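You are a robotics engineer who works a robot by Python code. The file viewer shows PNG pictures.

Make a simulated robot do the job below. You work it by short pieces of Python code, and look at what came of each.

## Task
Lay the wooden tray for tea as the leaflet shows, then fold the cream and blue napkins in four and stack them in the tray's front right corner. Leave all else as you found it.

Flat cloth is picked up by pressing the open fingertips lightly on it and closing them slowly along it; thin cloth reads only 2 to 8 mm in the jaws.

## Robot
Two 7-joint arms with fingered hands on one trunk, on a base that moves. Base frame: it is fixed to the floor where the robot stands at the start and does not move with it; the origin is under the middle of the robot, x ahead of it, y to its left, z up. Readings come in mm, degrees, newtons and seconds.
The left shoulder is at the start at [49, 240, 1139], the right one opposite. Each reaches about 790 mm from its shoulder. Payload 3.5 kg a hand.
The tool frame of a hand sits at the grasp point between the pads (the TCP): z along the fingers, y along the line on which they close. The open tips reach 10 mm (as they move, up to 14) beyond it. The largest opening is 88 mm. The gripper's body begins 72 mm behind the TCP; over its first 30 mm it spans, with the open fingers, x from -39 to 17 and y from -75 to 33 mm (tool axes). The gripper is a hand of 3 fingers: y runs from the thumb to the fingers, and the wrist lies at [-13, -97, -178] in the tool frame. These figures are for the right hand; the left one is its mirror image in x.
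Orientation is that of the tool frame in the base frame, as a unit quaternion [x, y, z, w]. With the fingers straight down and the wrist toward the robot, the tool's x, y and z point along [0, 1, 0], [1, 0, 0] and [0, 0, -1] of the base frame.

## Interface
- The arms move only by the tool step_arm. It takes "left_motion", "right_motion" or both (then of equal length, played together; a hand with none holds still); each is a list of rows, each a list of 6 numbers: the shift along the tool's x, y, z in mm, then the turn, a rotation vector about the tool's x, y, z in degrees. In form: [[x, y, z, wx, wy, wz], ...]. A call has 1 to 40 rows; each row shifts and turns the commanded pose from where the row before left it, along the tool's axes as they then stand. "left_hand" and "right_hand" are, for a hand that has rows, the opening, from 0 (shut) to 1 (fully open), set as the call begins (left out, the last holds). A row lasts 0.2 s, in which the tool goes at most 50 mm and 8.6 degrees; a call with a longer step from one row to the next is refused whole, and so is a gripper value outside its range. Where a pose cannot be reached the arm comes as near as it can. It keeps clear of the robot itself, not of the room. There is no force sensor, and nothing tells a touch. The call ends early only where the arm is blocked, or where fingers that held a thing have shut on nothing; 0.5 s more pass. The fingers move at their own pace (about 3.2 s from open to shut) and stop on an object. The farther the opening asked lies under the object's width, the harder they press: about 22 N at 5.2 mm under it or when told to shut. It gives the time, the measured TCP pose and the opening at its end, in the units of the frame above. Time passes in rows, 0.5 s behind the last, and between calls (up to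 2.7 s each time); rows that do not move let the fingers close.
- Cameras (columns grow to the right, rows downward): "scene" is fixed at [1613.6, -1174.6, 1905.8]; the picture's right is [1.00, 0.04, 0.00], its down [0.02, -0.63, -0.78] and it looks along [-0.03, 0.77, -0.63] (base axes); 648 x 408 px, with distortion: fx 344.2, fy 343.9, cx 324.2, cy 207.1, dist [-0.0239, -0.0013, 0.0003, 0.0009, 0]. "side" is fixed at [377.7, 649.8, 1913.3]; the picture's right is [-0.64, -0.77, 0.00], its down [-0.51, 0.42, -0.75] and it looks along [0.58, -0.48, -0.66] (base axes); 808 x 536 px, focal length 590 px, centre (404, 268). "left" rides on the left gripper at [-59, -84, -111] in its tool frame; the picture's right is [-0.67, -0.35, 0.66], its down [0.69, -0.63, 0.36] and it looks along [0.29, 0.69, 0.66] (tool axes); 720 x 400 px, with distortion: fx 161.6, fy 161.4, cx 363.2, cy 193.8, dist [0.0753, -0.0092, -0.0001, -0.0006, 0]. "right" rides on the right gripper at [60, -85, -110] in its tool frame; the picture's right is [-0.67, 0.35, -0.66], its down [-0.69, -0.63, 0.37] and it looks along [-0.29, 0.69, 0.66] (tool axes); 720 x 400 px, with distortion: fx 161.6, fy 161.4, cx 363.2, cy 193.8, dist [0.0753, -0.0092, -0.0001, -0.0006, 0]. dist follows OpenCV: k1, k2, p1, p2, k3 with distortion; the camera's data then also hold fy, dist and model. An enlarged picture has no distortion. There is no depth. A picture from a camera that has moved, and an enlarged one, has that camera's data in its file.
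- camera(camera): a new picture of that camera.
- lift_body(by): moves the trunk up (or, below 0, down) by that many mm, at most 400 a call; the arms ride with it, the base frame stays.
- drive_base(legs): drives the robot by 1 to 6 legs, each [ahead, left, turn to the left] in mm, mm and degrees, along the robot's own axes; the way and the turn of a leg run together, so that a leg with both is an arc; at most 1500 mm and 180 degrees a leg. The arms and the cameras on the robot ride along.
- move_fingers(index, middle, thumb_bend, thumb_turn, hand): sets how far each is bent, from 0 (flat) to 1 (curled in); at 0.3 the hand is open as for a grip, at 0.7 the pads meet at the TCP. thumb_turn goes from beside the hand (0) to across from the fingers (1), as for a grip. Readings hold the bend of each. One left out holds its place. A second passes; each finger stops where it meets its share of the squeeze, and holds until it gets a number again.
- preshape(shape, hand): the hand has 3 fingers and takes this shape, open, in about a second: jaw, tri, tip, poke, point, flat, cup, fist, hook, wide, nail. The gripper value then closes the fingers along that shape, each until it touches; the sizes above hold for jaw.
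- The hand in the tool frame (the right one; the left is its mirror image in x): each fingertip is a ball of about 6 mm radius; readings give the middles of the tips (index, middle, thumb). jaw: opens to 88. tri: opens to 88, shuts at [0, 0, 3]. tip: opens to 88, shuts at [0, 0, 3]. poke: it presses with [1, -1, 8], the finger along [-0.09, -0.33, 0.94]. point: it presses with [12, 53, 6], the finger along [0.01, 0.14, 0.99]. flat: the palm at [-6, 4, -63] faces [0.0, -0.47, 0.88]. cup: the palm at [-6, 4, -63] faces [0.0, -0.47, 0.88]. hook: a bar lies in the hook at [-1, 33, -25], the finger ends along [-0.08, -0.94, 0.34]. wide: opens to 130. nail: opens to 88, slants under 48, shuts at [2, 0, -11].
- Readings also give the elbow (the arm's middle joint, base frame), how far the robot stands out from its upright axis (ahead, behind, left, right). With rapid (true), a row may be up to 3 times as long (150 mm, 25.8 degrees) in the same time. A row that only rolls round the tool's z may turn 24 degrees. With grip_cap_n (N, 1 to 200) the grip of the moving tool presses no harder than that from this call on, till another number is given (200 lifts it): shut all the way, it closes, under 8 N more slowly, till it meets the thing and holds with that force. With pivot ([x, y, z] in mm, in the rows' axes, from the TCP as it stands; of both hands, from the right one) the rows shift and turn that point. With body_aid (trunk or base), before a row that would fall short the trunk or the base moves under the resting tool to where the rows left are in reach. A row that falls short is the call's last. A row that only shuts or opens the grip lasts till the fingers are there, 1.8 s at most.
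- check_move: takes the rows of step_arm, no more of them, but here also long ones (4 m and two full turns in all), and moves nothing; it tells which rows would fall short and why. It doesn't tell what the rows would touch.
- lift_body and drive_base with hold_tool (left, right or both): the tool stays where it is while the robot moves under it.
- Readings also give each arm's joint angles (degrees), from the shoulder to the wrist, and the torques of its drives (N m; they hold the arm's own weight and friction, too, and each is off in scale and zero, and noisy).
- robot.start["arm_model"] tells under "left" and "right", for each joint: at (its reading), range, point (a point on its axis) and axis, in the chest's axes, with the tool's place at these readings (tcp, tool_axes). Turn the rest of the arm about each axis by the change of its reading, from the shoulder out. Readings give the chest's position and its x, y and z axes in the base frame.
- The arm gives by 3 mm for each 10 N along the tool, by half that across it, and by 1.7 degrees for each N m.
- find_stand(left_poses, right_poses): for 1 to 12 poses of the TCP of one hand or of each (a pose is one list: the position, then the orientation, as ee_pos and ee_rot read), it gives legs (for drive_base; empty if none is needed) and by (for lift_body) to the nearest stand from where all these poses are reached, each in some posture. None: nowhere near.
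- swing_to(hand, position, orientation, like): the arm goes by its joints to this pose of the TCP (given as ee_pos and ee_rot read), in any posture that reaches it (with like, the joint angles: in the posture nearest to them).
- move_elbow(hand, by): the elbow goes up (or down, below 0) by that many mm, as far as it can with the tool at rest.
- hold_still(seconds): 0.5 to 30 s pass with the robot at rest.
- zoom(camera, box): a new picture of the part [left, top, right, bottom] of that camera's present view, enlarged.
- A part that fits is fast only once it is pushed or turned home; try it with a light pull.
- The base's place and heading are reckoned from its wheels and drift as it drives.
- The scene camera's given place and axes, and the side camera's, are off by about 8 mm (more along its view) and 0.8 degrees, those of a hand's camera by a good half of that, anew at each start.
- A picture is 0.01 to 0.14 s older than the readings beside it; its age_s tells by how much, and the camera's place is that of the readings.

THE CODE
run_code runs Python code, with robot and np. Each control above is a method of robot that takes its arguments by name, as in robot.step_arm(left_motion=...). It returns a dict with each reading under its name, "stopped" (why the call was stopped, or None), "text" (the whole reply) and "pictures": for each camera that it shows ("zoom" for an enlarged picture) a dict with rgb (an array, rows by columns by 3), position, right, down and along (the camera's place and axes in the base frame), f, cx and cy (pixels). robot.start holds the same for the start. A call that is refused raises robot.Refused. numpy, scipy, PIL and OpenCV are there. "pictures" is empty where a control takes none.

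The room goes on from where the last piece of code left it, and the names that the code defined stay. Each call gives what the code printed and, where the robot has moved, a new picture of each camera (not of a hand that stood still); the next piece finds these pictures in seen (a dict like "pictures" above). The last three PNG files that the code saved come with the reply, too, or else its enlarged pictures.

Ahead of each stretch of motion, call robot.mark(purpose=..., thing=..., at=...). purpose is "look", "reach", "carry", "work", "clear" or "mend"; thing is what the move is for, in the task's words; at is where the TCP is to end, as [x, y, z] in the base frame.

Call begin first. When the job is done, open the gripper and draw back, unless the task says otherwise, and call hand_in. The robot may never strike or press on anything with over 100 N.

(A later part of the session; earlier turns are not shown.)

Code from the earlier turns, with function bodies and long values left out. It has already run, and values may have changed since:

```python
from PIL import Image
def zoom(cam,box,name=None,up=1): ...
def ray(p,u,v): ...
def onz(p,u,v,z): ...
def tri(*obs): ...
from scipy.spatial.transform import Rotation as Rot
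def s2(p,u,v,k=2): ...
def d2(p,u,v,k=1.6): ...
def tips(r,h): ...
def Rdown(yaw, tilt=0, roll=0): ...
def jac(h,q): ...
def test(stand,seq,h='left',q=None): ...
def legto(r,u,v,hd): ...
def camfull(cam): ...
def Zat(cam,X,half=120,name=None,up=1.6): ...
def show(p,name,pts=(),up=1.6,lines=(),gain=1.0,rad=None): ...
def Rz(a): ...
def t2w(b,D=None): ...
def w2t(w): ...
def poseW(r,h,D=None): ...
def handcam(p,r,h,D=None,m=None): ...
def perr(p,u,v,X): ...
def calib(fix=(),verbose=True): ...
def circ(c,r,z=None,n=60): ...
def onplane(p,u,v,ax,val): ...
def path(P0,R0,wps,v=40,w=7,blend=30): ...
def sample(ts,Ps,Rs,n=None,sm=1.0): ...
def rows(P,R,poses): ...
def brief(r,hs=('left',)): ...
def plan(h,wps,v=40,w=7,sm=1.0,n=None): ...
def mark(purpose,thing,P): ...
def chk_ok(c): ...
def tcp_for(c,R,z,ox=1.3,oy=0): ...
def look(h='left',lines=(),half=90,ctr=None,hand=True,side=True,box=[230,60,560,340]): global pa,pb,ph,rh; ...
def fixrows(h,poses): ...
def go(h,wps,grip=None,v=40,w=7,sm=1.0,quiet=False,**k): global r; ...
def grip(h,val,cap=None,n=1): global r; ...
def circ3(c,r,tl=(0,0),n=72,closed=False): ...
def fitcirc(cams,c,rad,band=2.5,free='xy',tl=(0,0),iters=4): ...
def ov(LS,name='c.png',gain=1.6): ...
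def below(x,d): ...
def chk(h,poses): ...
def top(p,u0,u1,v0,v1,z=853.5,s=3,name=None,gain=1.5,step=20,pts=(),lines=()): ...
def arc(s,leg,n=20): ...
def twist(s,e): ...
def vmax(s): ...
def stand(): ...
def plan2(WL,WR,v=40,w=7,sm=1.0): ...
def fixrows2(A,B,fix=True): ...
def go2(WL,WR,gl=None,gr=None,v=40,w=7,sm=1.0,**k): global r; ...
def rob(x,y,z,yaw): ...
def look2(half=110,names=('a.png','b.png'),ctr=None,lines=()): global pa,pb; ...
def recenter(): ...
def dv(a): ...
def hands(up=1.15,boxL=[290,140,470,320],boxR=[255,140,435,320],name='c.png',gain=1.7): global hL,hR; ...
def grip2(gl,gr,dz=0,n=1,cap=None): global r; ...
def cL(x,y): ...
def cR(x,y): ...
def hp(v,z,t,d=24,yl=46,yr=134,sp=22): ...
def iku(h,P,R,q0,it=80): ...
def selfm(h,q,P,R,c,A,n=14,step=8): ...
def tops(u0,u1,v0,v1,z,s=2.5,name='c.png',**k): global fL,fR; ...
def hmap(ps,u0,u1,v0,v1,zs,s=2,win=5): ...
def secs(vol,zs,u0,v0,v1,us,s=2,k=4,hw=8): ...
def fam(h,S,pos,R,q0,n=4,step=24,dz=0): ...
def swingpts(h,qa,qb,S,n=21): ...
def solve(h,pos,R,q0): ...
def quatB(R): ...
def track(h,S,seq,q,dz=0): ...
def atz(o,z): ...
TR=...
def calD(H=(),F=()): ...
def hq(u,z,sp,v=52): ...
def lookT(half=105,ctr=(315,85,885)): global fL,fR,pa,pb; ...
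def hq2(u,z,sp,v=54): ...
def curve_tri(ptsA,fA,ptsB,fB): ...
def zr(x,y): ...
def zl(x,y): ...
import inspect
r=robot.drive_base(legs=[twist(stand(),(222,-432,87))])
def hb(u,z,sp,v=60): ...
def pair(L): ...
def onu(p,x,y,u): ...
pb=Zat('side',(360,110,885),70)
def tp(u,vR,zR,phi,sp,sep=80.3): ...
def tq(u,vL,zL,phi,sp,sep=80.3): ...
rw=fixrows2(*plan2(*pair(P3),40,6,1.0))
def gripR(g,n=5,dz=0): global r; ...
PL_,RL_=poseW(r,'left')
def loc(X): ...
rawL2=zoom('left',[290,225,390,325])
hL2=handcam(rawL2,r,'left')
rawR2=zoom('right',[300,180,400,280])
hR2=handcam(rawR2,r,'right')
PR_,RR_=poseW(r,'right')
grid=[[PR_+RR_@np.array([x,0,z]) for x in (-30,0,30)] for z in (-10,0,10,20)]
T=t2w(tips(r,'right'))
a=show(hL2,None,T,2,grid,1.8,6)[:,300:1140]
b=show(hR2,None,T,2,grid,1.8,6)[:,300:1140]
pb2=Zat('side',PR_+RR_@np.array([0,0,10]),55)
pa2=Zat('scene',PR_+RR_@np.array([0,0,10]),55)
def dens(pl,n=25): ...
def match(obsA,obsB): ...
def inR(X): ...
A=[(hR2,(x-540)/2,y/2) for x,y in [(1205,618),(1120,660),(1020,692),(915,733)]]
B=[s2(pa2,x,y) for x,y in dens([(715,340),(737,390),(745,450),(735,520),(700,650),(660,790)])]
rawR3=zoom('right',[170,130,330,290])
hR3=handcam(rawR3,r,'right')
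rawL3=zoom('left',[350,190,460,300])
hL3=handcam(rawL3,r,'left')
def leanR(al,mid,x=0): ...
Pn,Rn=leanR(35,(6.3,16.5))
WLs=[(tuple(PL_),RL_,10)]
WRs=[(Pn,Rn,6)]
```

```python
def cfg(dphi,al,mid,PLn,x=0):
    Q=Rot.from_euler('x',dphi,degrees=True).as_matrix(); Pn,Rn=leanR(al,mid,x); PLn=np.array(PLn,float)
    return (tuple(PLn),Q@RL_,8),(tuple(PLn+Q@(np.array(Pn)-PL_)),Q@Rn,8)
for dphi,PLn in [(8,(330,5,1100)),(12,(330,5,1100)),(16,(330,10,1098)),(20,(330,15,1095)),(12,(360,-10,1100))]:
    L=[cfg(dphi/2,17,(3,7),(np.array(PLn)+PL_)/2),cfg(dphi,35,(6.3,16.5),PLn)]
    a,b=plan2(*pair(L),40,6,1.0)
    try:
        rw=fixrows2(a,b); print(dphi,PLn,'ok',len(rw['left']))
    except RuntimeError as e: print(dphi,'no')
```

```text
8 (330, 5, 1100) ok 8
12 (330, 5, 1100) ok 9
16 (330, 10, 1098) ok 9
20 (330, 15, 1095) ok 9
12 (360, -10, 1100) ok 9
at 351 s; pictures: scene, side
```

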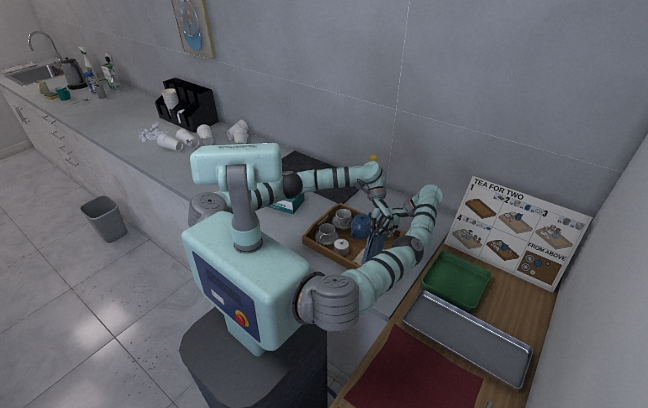

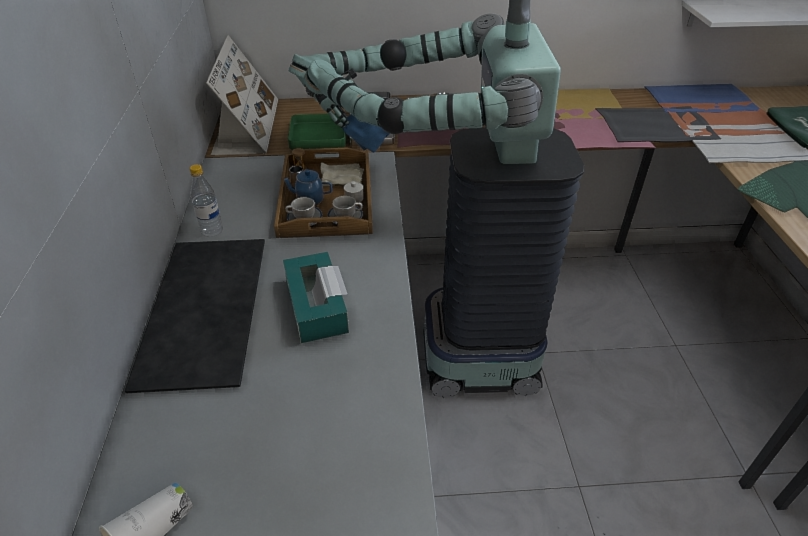

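```python
L=[cfg(5,17,(3,7),(330,5.4,1100)),cfg(10,35,(6.3,17.5),(330,5,1100))]
mark('mend','blue napkin',L[-1][1][0])
go2(*pair(L),gr=44/88,w=6)
PL0,RL0,PR0,RR0=PL_,RL_,PR_,RR_
PL_,RL_=poseW(r,'left'); PR_,RR_=poseW(r,'right')
T=t2w(tips(r,'right'))
hL2=handcam(zoom('left',[280,215,400,335]),r,'left'); hR2=handcam(zoom('right',[280,170,400,290]),r,'right')
grid=[[PR_+RR_@np.array([x,0,z]) for x in (-30,0,30)] for z in (-10,2.5)]
a=show(hL2,None,T,2,grid,1.8,6)[:,300:1140]; b=show(hR2,None,T,2,grid,1.8,6)[:,300:1140]
Image.fromarray(np.hstack([a,b])).save('c.png')
pb2=Zat('side',PR_+RR_@np.array([0,0,10]),60); show(pb2,'b.png',T,1.6,grid,2.0,6)
pa2=Zat('scene',PR_+RR_@np.array([0,0,10]),60); show(pa2,'a.png',T,2,grid,2.0,6)
```

```text
t 353.5 stopped None
 left P [ 330.     5.7 1100.6] yaw 0.0 z [0.0, -0.48, -0.88] grip 0.0 q [80, 16, -52, 62, 139, -96, 8] elb [   7.  -74. 1206.] tq [13.0, 2.8, 4.3, 1.6, 0.3, 0.2, 0.0]
 right P [ 320.6   66.4 1047.2] yaw -160.6 z [0.58, -0.39, -0.72] grip 42.8 q [85, 13, -57, 32, 153, -153, 8] elb [ 419.  -91. 1224.] tq [14.2, 4.0, 3.0, 1.8, 0.3, 0.1, -0.0]
at 354 s; pictures: scene, right, left, side, c.png, b.png, a.png
```

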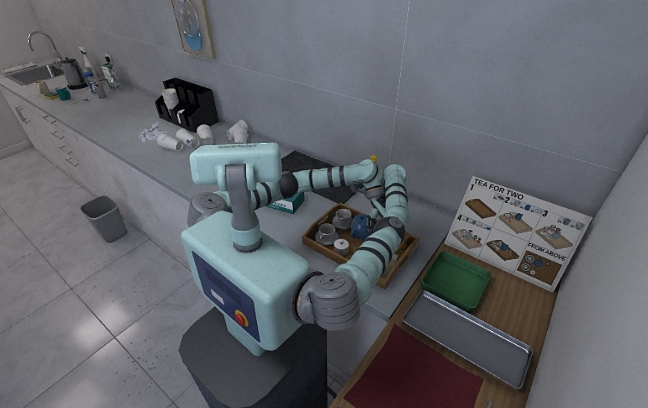

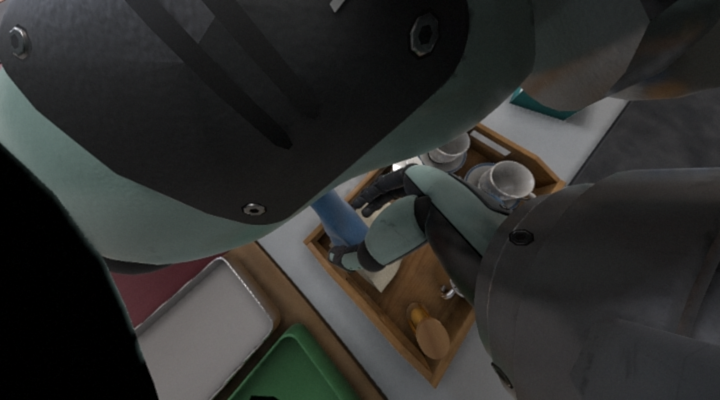

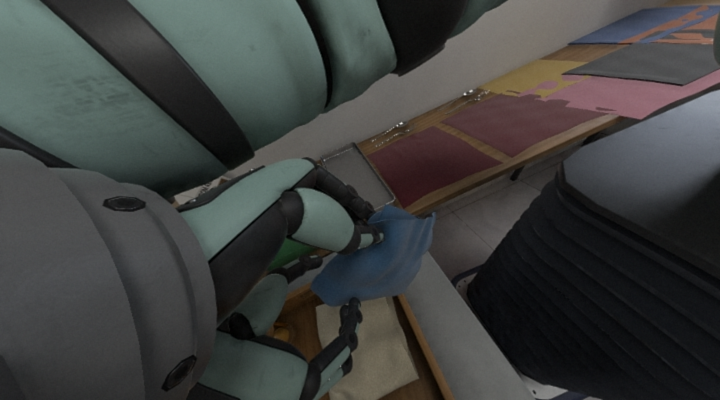

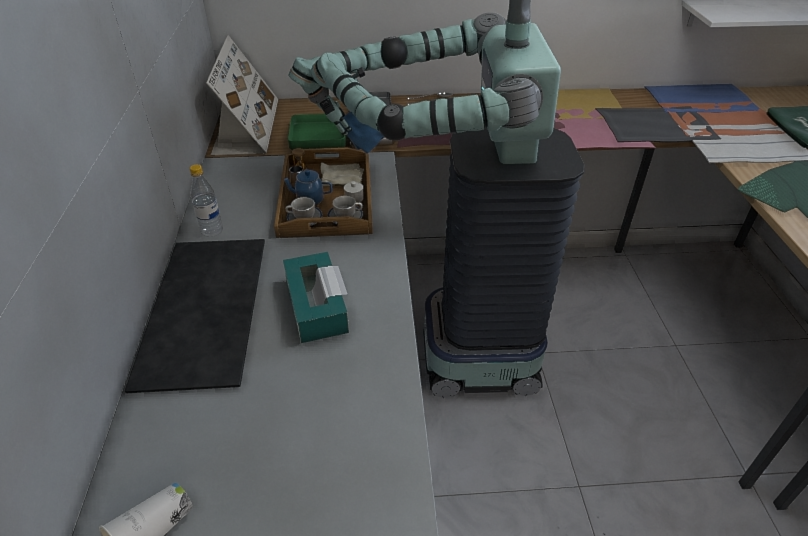

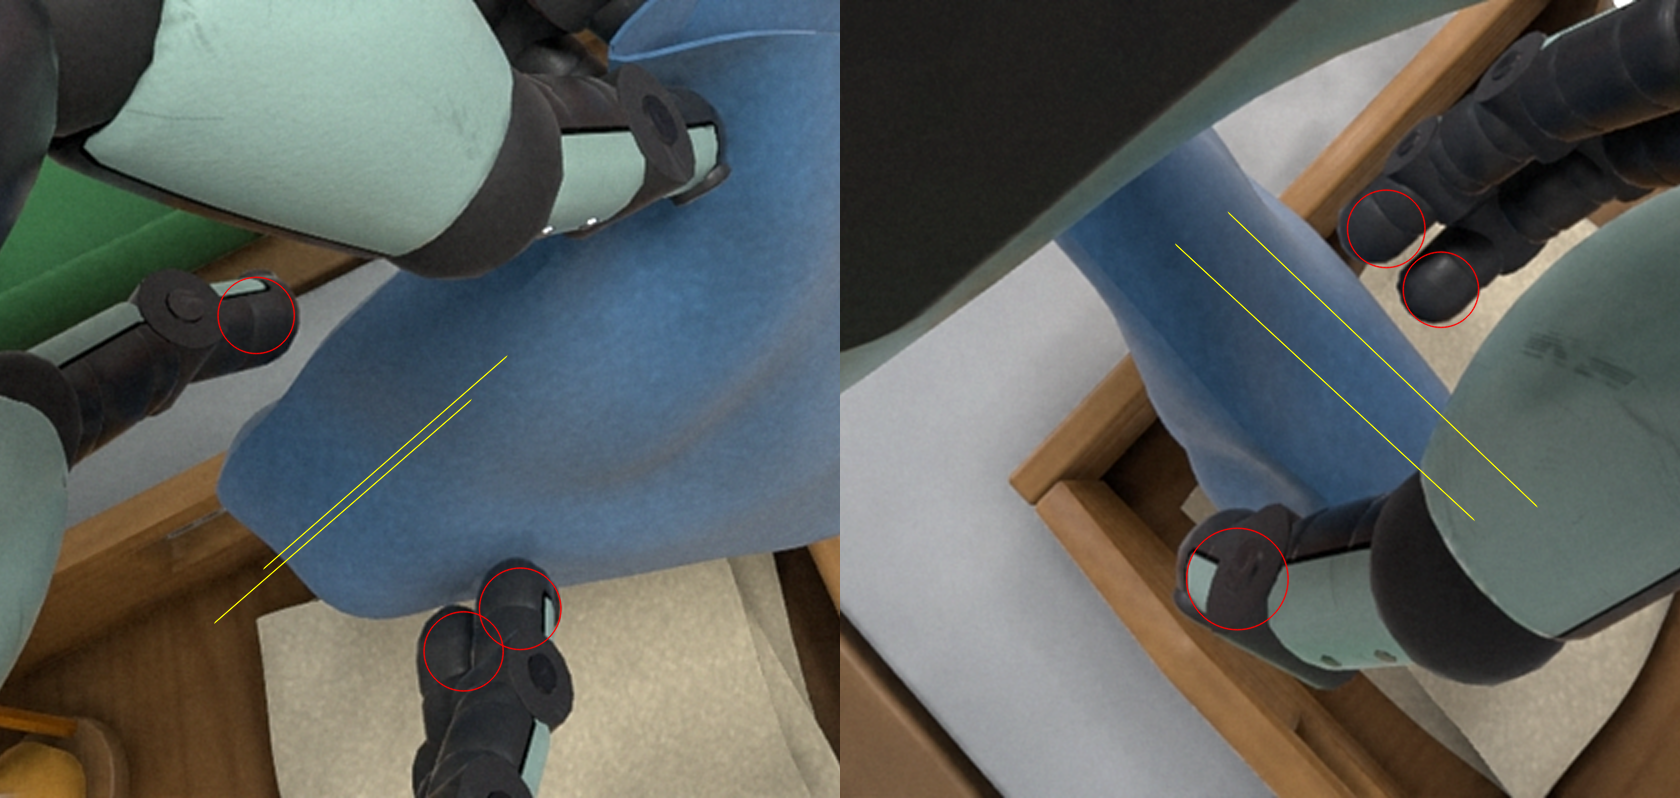

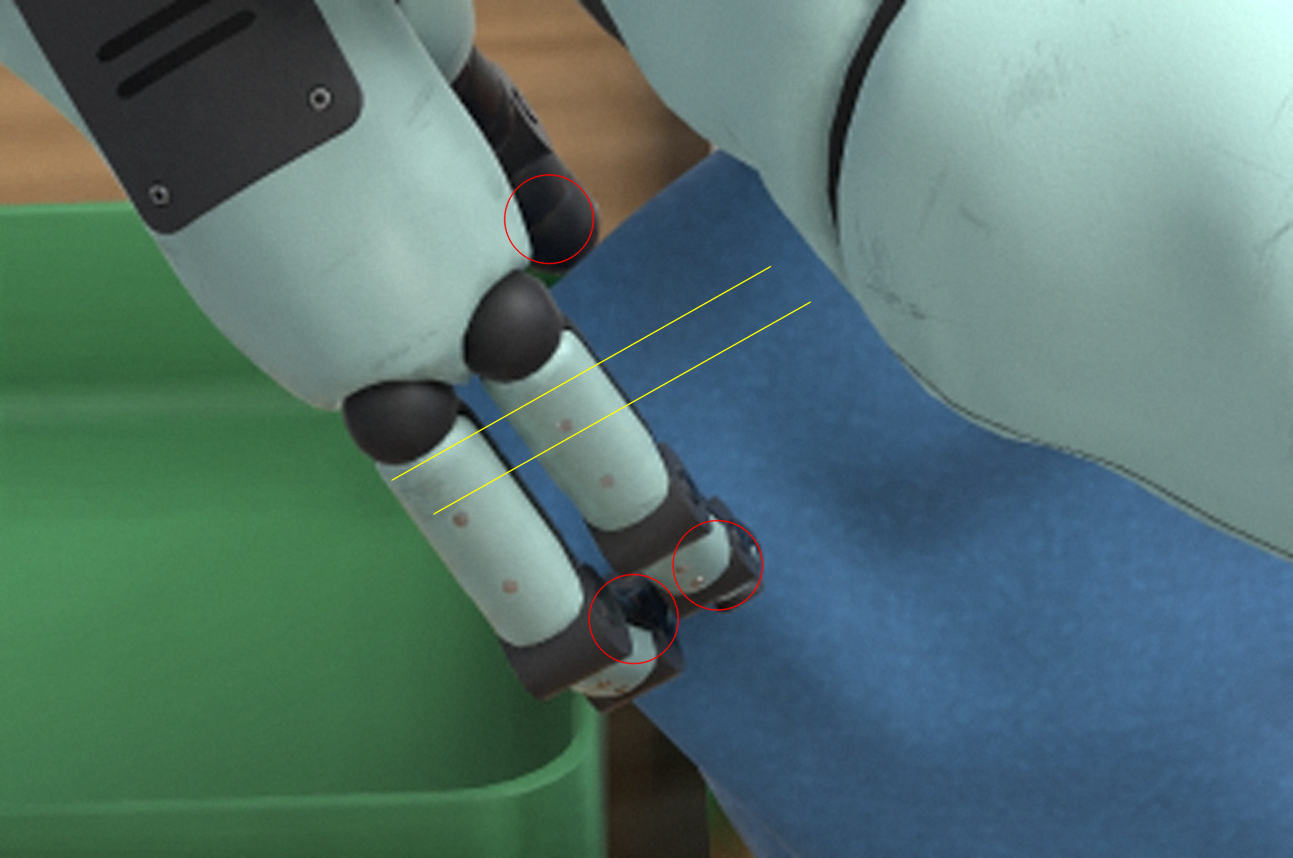

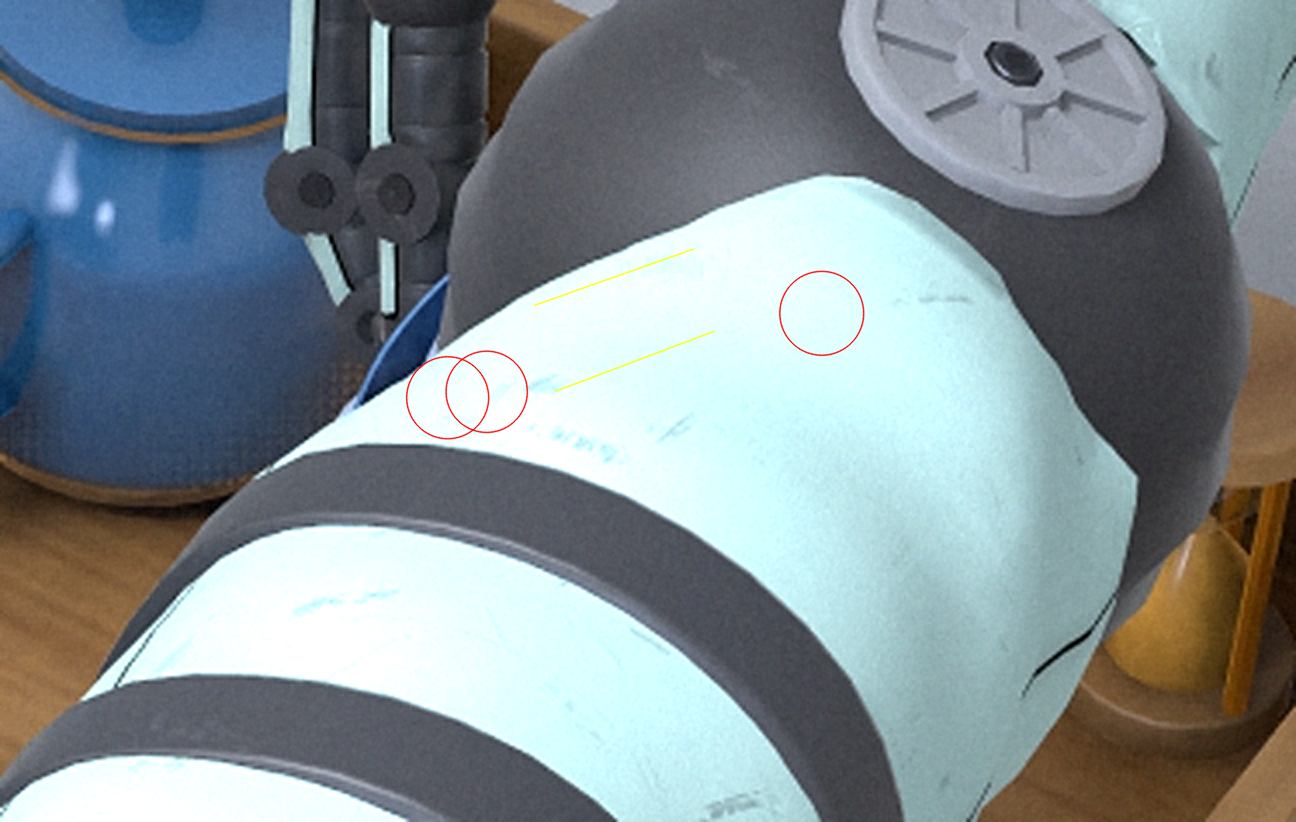

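```python
Qd=RL_@RL0.T
def inR0(X): return (RR0.T@(Qd.T@(np.array(X)-PL_)+PL0-PR0)).round(1)
print('tips',[inR0(t).tolist() for t in T])
for p in [(218,490),(235,432),(300,368),(350,318)]:
    o,d=ray(hL2,(p[0]+300)/2,p[1]/2); a=inR0(o); b=inR0(o+100*d); dd=(b-a)/100
    print(p,[(a+dd*(y-a[1])/dd[1]).round(1).tolist() for y in (2,6)])
hLo=handcam(rawL2,dict(r),'left') if False else None
for p in [(720,150),(555,287)]:
    o,d=ray(*d2(pb2,*p)); a=inR0(o); b=inR0(o+1000*d); dd=(b-a)/1000
    print('side',p,[(a+dd*(y-a[1])/dd[1]).round(1).tolist() for y in (0,2)])
for p in [(1455,400),(1360,280),(1270,190),(1185,445),(1120,320)]:
    o,d=ray(hR2,(p[0]-540)/2,p[1]/2); a=inR0(o); b=inR0(o+100*d); dd=(b-a)/100
    print('R',p,[(a+dd*(z-a[2])/dd[2]).round(1).tolist() for z in (10,25)])
```

```text
tips [[5.3, 30.5, 33.7], [-8.7, 30.0, 34.7], [0.8, -16.4, -0.4]]
(218, 490) [[-15.6, 2.0, 0.9], [-7.9, 6.0, -5.0]]
(235, 432) [[-0.2, 2.0, -6.9], [6.7, 6.0, -12.3]]
(300, 368) [[15.9, 2.0, -7.3], [22.0, 6.0, -12.7]]
(350, 318) [[27.8, 2.0, -7.7], [33.3, 6.0, -13.1]]
side (720, 150) [[30.2, 0.0, -4.0], [30.7, 2.0, -4.8]]
side (555, 287) [[0.7, 0.0, 1.3], [1.2, 2.0, 0.5]]
R (1455, 400) [[-10.9, 17.3, 10.0], [-18.5, 18.4, 25.0]]
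R (1360, 280) [[10.9, 19.9, 10.0], [5.7, 21.3, 25.0]]
R (1270, 190) [[28.0, 20.1, 10.0], [24.6, 21.5, 25.0]]
R (1185, 445) [[13.3, -10.1, 10.0], [8.4, -12.0, 25.0]]
R (1120, 320) [[30.3, -3.9, 10.0], [27.2, -5.2, 25.0]]
at 354 s; pictures: none, as the robot has not moved
```

```python
mark('mend','blue napkin',PR_+2*RR_[:,2])
gripR(0,n=10,dz=2)
PL_,RL_=poseW(r,'left'); PR_,RR_=poseW(r,'right')
hands(boxL=[290,170,470,350],boxR=[280,170,400,290])
pb=Zat('side',(330,10,1010),125); show(pb,'b.png',(),1.6,(),1.8)
pa=Zat('scene',(330,10,1010),125); show(pa,'a.png',(),2,(),1.8)
```

```text
t 355.9 stopped None
 left P [ 330.2    5.6 1100.6] yaw 0.0 z [0.0, -0.48, -0.88] grip 0.0 q [80, 16, -52, 62, 139, -96, 8] elb [   7.  -74. 1206.] tq [13.2, 3.0, 4.4, 1.8, 0.3, 0.2, 0.0]
 right P [ 322.    65.8 1045.7] yaw -160.6 z [0.58, -0.39, -0.72] grip 0.0 q [85, 14, -57, 33, 153, -152, 8] elb [ 421.  -90. 1223.] tq [14.3, 3.5, 3.0, 1.7, 0.3, 0.1, -0.0]
[[6.2, 2.5, 3.0], [-9.1, 1.6, 4.8], [1.2, -9.9, 2.9]]
at 356 s; pictures: scene, right, side, c.png, b.png, a.png
```

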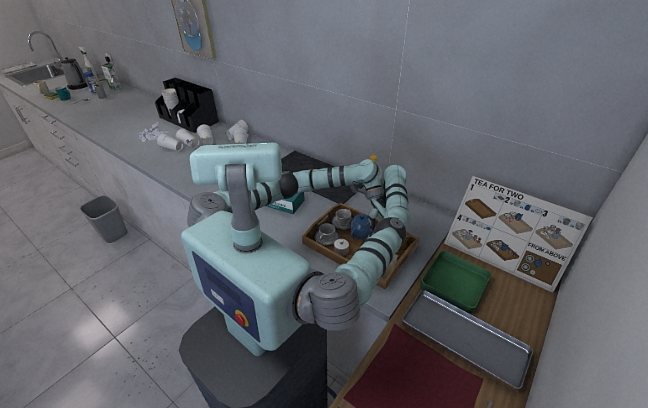

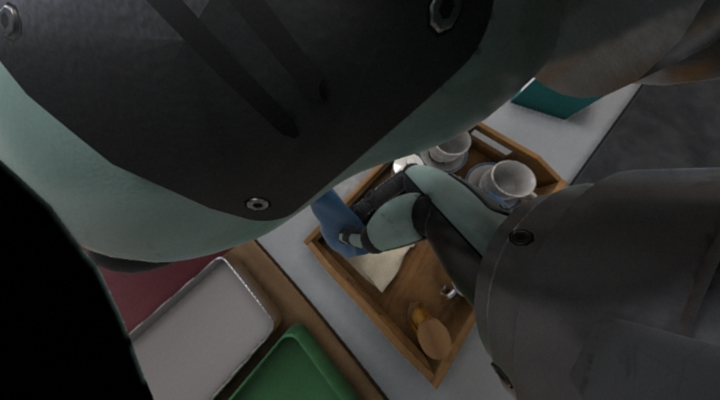

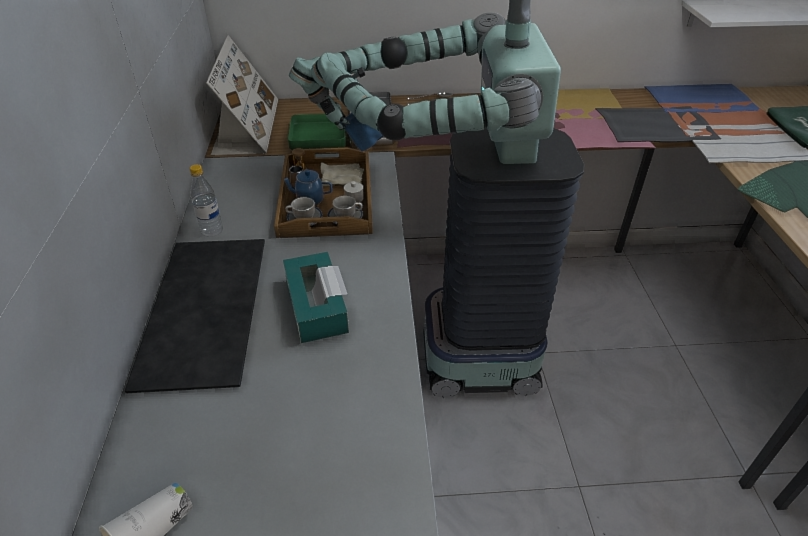

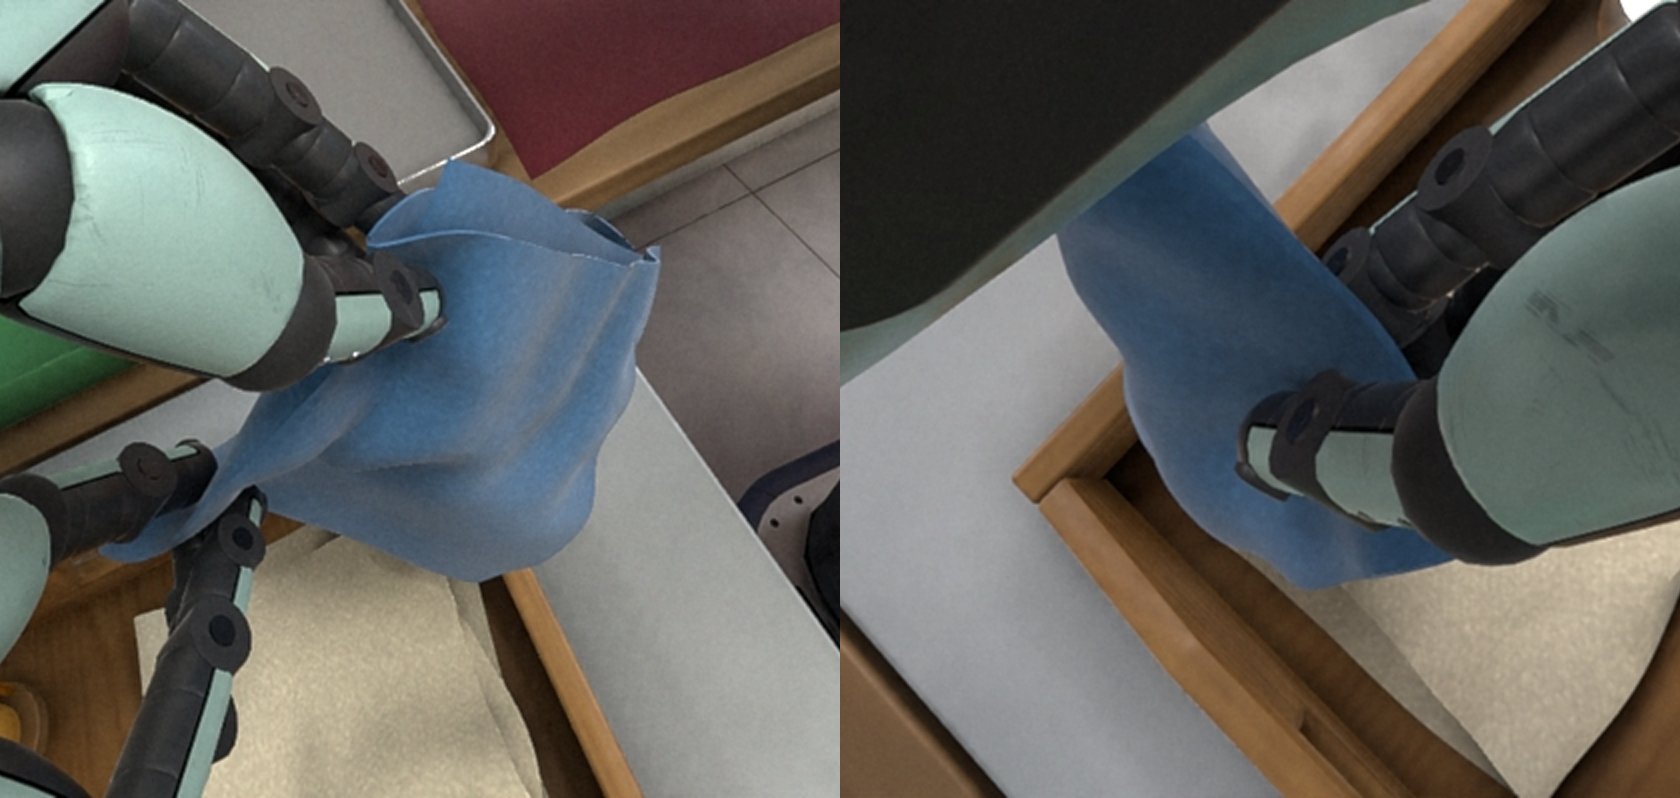

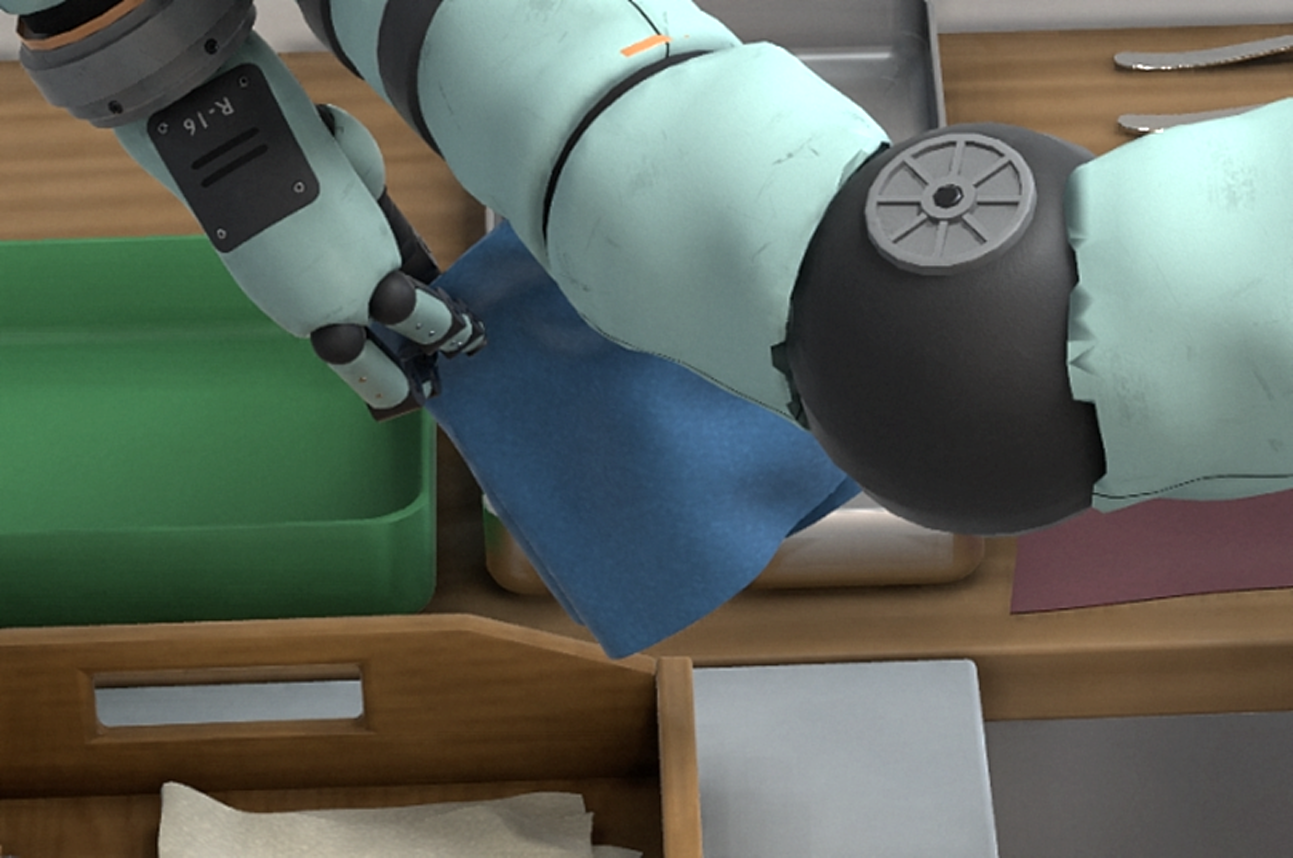

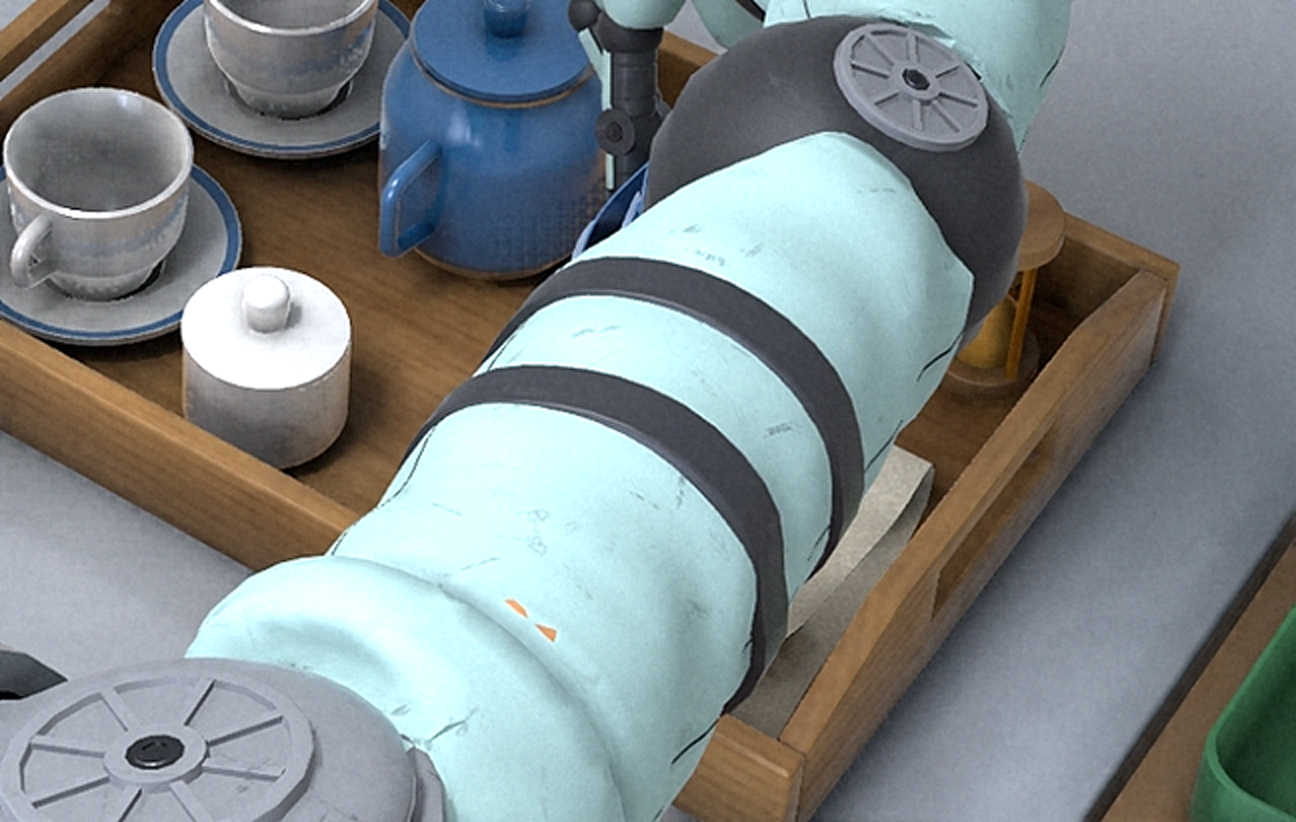

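```python
def cf(PLn,phi,al,rel,sp):
    Q=Rot.from_euler('x',phi,degrees=True).as_matrix(); RLn=Q@Rdown(0); PLn=np.array(PLn,float)
    return (tuple(PLn),RLn,sp),(tuple(PLn+RLn@np.array(rel,float)),Q@Rdown(180.3)@Rot.from_euler('x',al,degrees=True).as_matrix(),sp)
print((RL_.T@(PR_-PL_)).round(1))
L=[cf((340,15,1098),-23,20,(79.4,-3,17),14),cf((365,35,1094),-12,8,(79.8,-1,12),22),cf((398,58,1086),0,0,(80.2,0,8),20)]
mark('carry','blue napkin',(398,58,1086))
go2(*pair(L),w=6)
PL_,RL_=poseW(r,'left'); PR_,RR_=poseW(r,'right')
hands(boxL=[290,150,480,340],boxR=[185,115,415,345])
pb=Zat('side',(398,95,1010),115); show(pb,'b.png',(),1.6,(),1.8)
pa=Zat('scene',(398,95,1010),125); show(pa,'a.png',(),2,(),1.8)
```

```text
[79.2 -8.2 19. ]
t 359.5 stopped None
 left P [ 398.2   58.  1086.2] yaw 0.1 z [0.0, 0.0, -1.0] grip 0.0 q [86, 8, -54, 58, 110, -79, -4] elb [  56.  -81. 1222.] tq [13.0, 2.4, 4.2, 1.5, 0.2, 0.2, 0.0]
 right P [ 397.6  137.9 1078.1] yaw -179.7 z [0.0, -0.0, -1.0] grip 0.0 q [66, 33, -24, 59, 126, -119, -23] elb [ 555. -120. 1175.] tq [14.3, 4.2, 3.8, 3.4, 0.4, 0.4, -0.0]
at 361 s; pictures: scene, right, left, side, c.png, b.png, a.png
```

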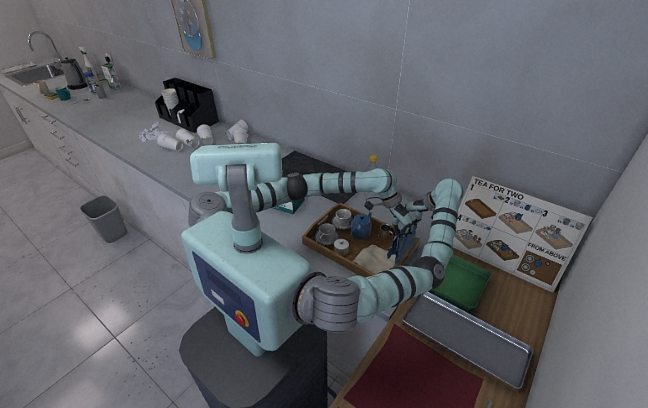

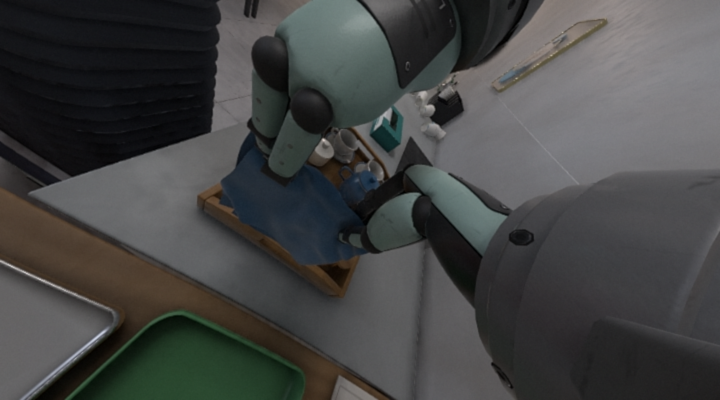

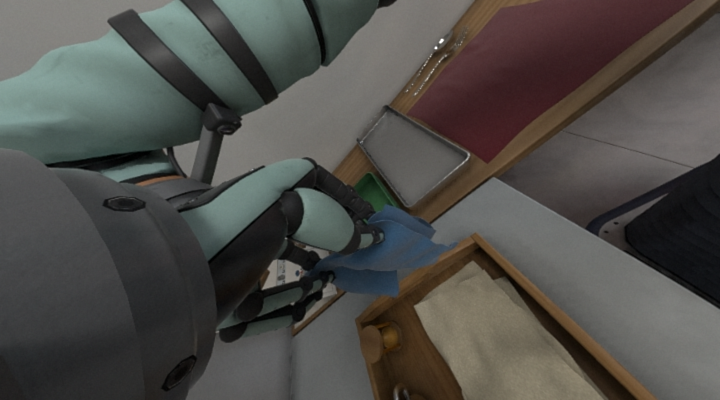

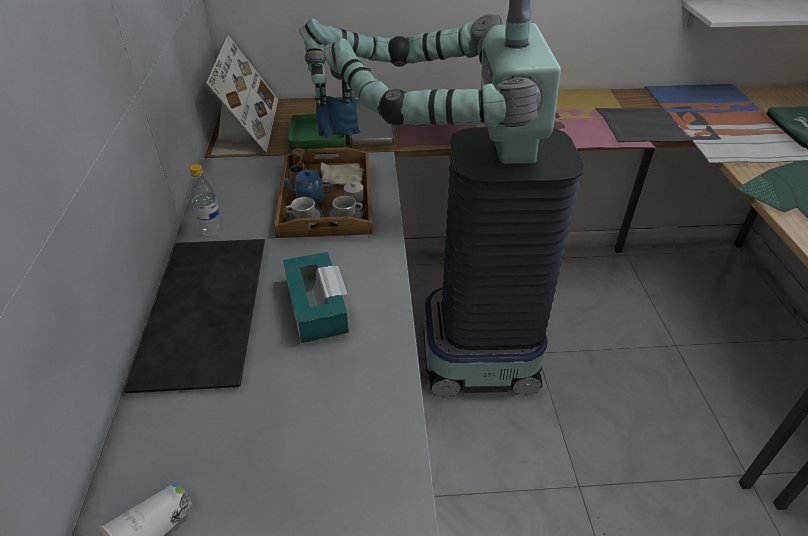

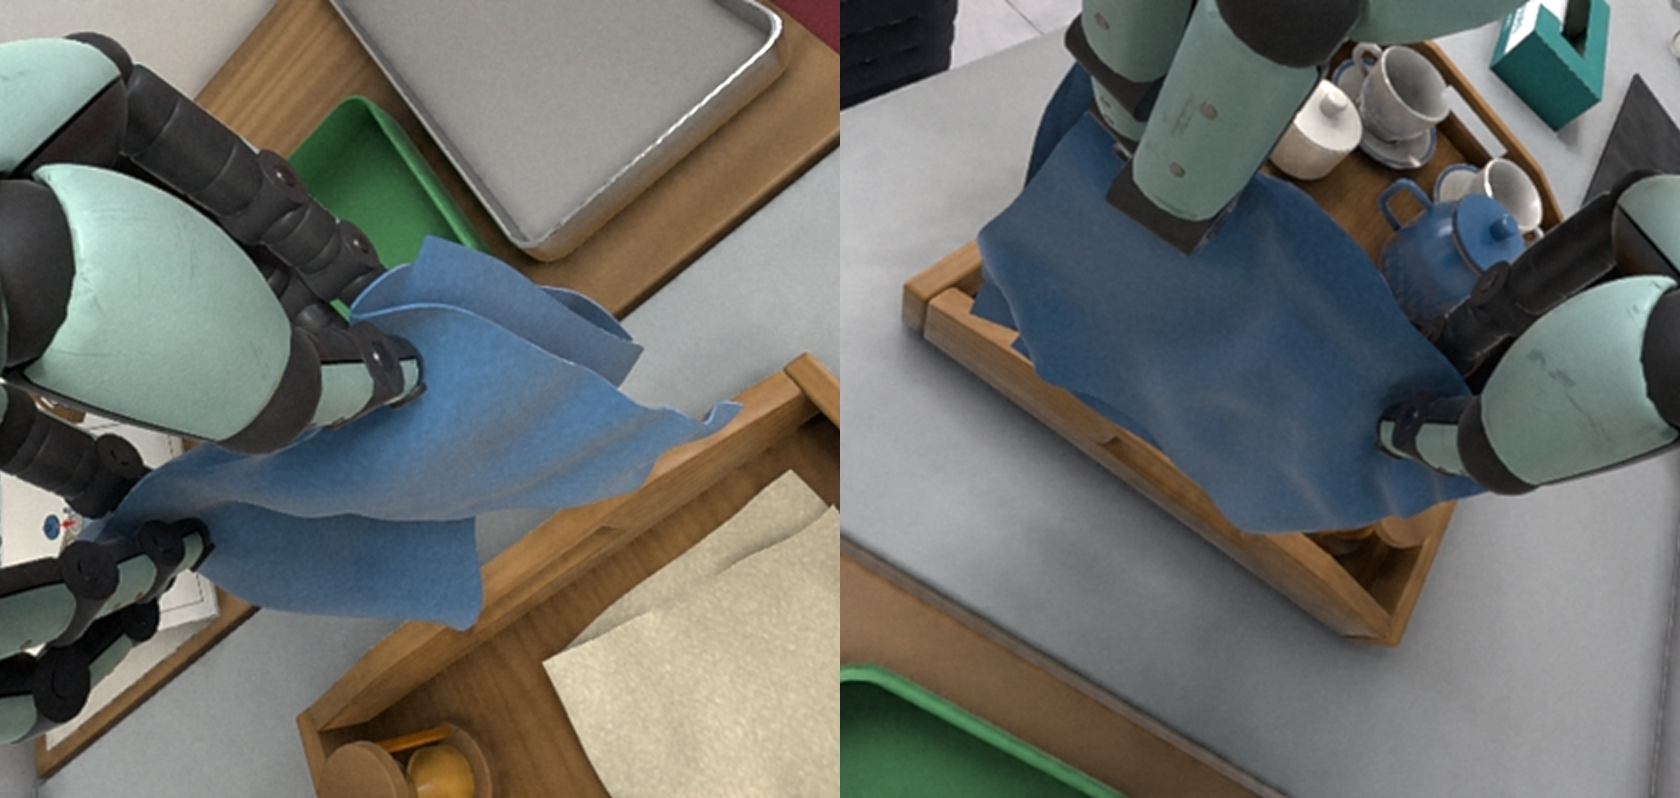

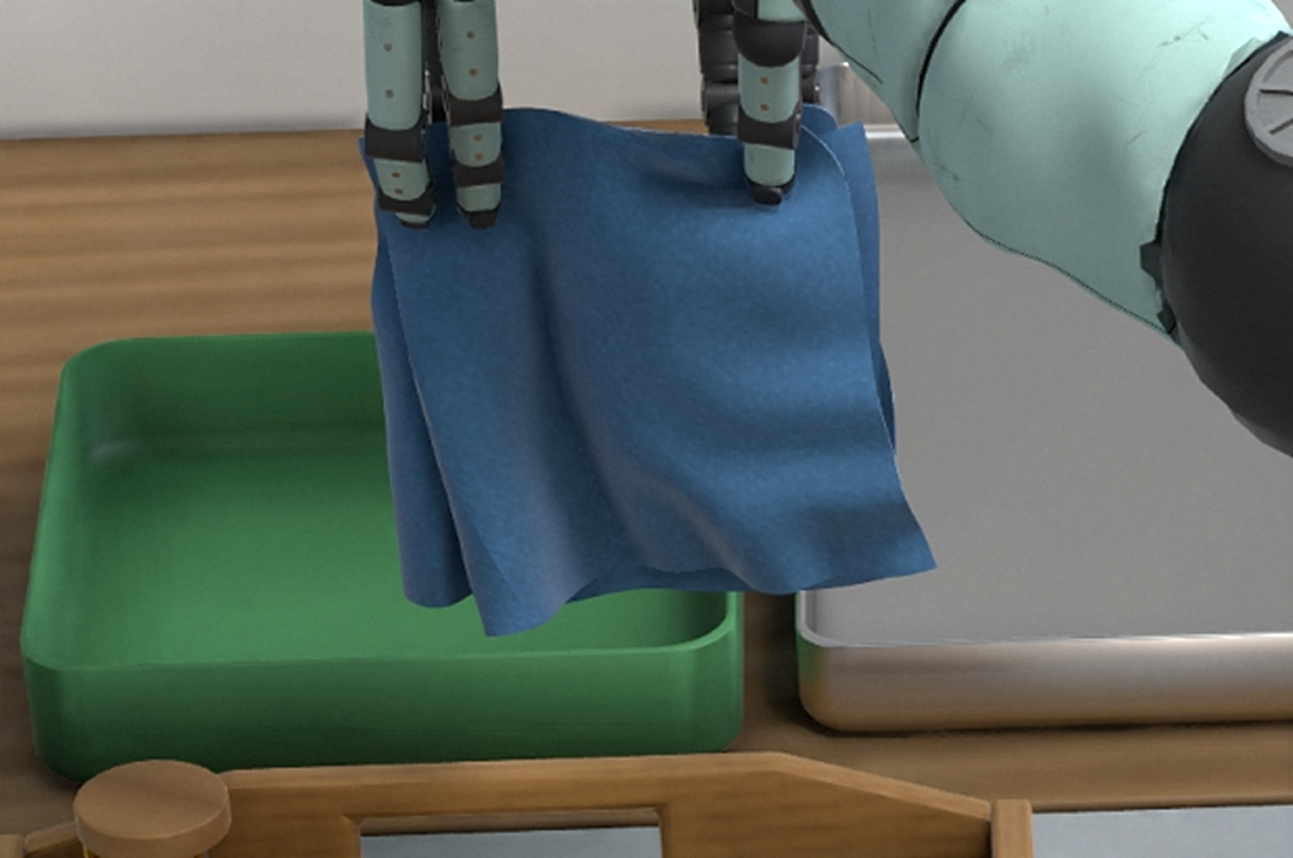

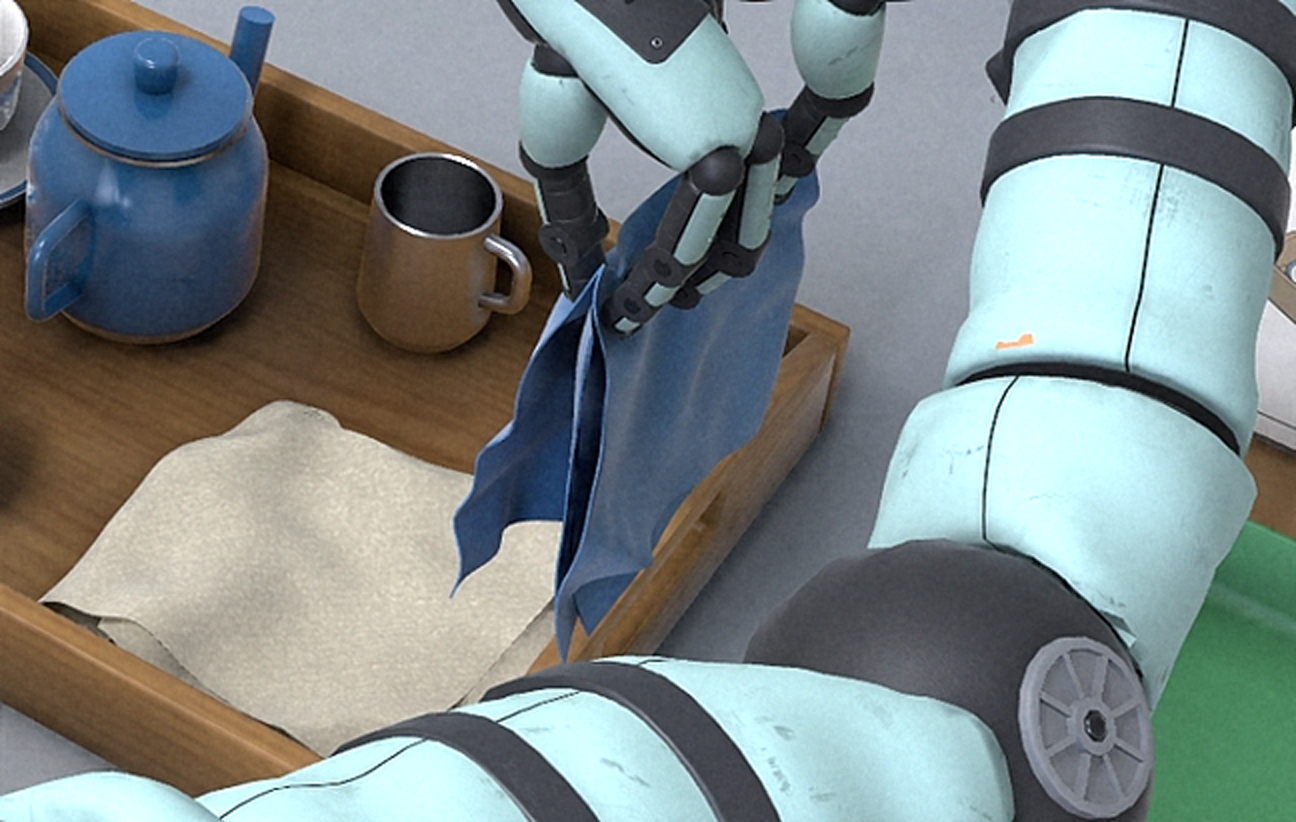

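```python
C=dict(bb=(d2(pb,487,635),cL(470,629)),tb=(d2(pb,425,606),cR(1245,532)),L1=(d2(pb,936,568),cL(742,404),s2(pa,450,598)),L2=(cL(642,346),s2(pa,566,664),cR(972,312)),L3=(s2(pa,588,635),cR(1012,346)),L4=(s2(pa,557,605),cR(980,237)))
for n,o in C.items():
    X,e=tri(*o); print(n,X.round(1),e,loc(X),'dR %.0f'%np.linalg.norm(X-PR_))
print('cream',onz(*s2(pa,40,600),869).round(),onz(*s2(pa,275,402),872).round(),onz(*cL(542,661),872).round(),onz(*cL(792,470),866).round(),onz(*cL(833,505),868).round())
```

```text
bb [372.  137.  965.2] [2.4, 2.4] (array([ 78.6, -26.2, 121.2]), 'r 146.8 ang 33.0') dR 116
tb [412.4 156.4 953.5] [1.3, 1.3] (array([ 97.9,  14.2, 133.1]), 'r 165.9 ang 36.3') dR 127
L1 [376.2  21.9 978.7] [0.7, 1.0, 0.7] (array([-36.4, -22.3, 107.4]), 'r 115.6 ang -18.7') dR 154
L2 [410.4  35.  960.1] [0.3, 0.2, 0.2] (array([-23.4,  11.9, 126. ]), 'r 128.8 ang -10.5') dR 157
L3 [410.2  50.3 958.2] [0.5, 0.5] (array([ -8.2,  11.8, 128. ]), 'r 128.8 ang -3.7') dR 149
L4 [405.5  26.  993.2] [2.4, 2.4] (array([-32.3,   7.1,  92.9]), 'r 98.6 ang -19.2') dR 141
cream [231.  32. 869.] [247. 154. 872.] [368. 162. 872.] [376.  35. 866.] [361.  32. 868.]
at 361 s; pictures: none, as the robot has not moved
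```

```python
def hc(u,z,sp,ang,v=58,d=8):
    a=np.radians(ang); return ((u,v,z),Rdown(0),sp),((u+d*np.sin(a),v+80.2,z-d*np.cos(a)),Rdown(180.3),sp)
mark('carry','blue napkin',(305,58,938))
go2(*pair([hc(450,1054,25,0),hc(450,1018,18,0),hc(402,1002,20,10),hc(362,970,18,35),hc(332,952,13,45),hc(305,938,10,50)]))
look2(115,ctr=(335,95,900),names=(None,'a.png'))
hR2=handcam(zoom('right',[20,140,370,400]),r,'right'); show(hR2,'b.png',(),2,TR,2.0)
hL2=handcam(zoom('left',[290,130,510,350]),r,'left'); show(hL2,'c.png',(),2,(),1.8)
```

```text
t 365.1 stopped None
 left P [304.2  58.  937.7] yaw -0.4 z [-0.0, -0.0, -1.0] grip 0.0 q [74, 22, -74, 70, 111, -58, -20] elb [ -33.  -80. 1169.] tq [12.1, 2.2, 4.5, 1.5, 0.2, 0.0, 0.0]
 right P [311.9 137.8 933.2] yaw -179.7 z [-0.0, 0.0, -1.0] grip 0.0 q [59, 18, -26, 49, 104, -99, -41] elb [ 490. -129. 1110.] tq [13.7, 3.7, 3.3, 4.7, 0.4, 0.3, -0.0]
at 365 s; pictures: scene, right, left, side, a.png, b.png, c.png
```

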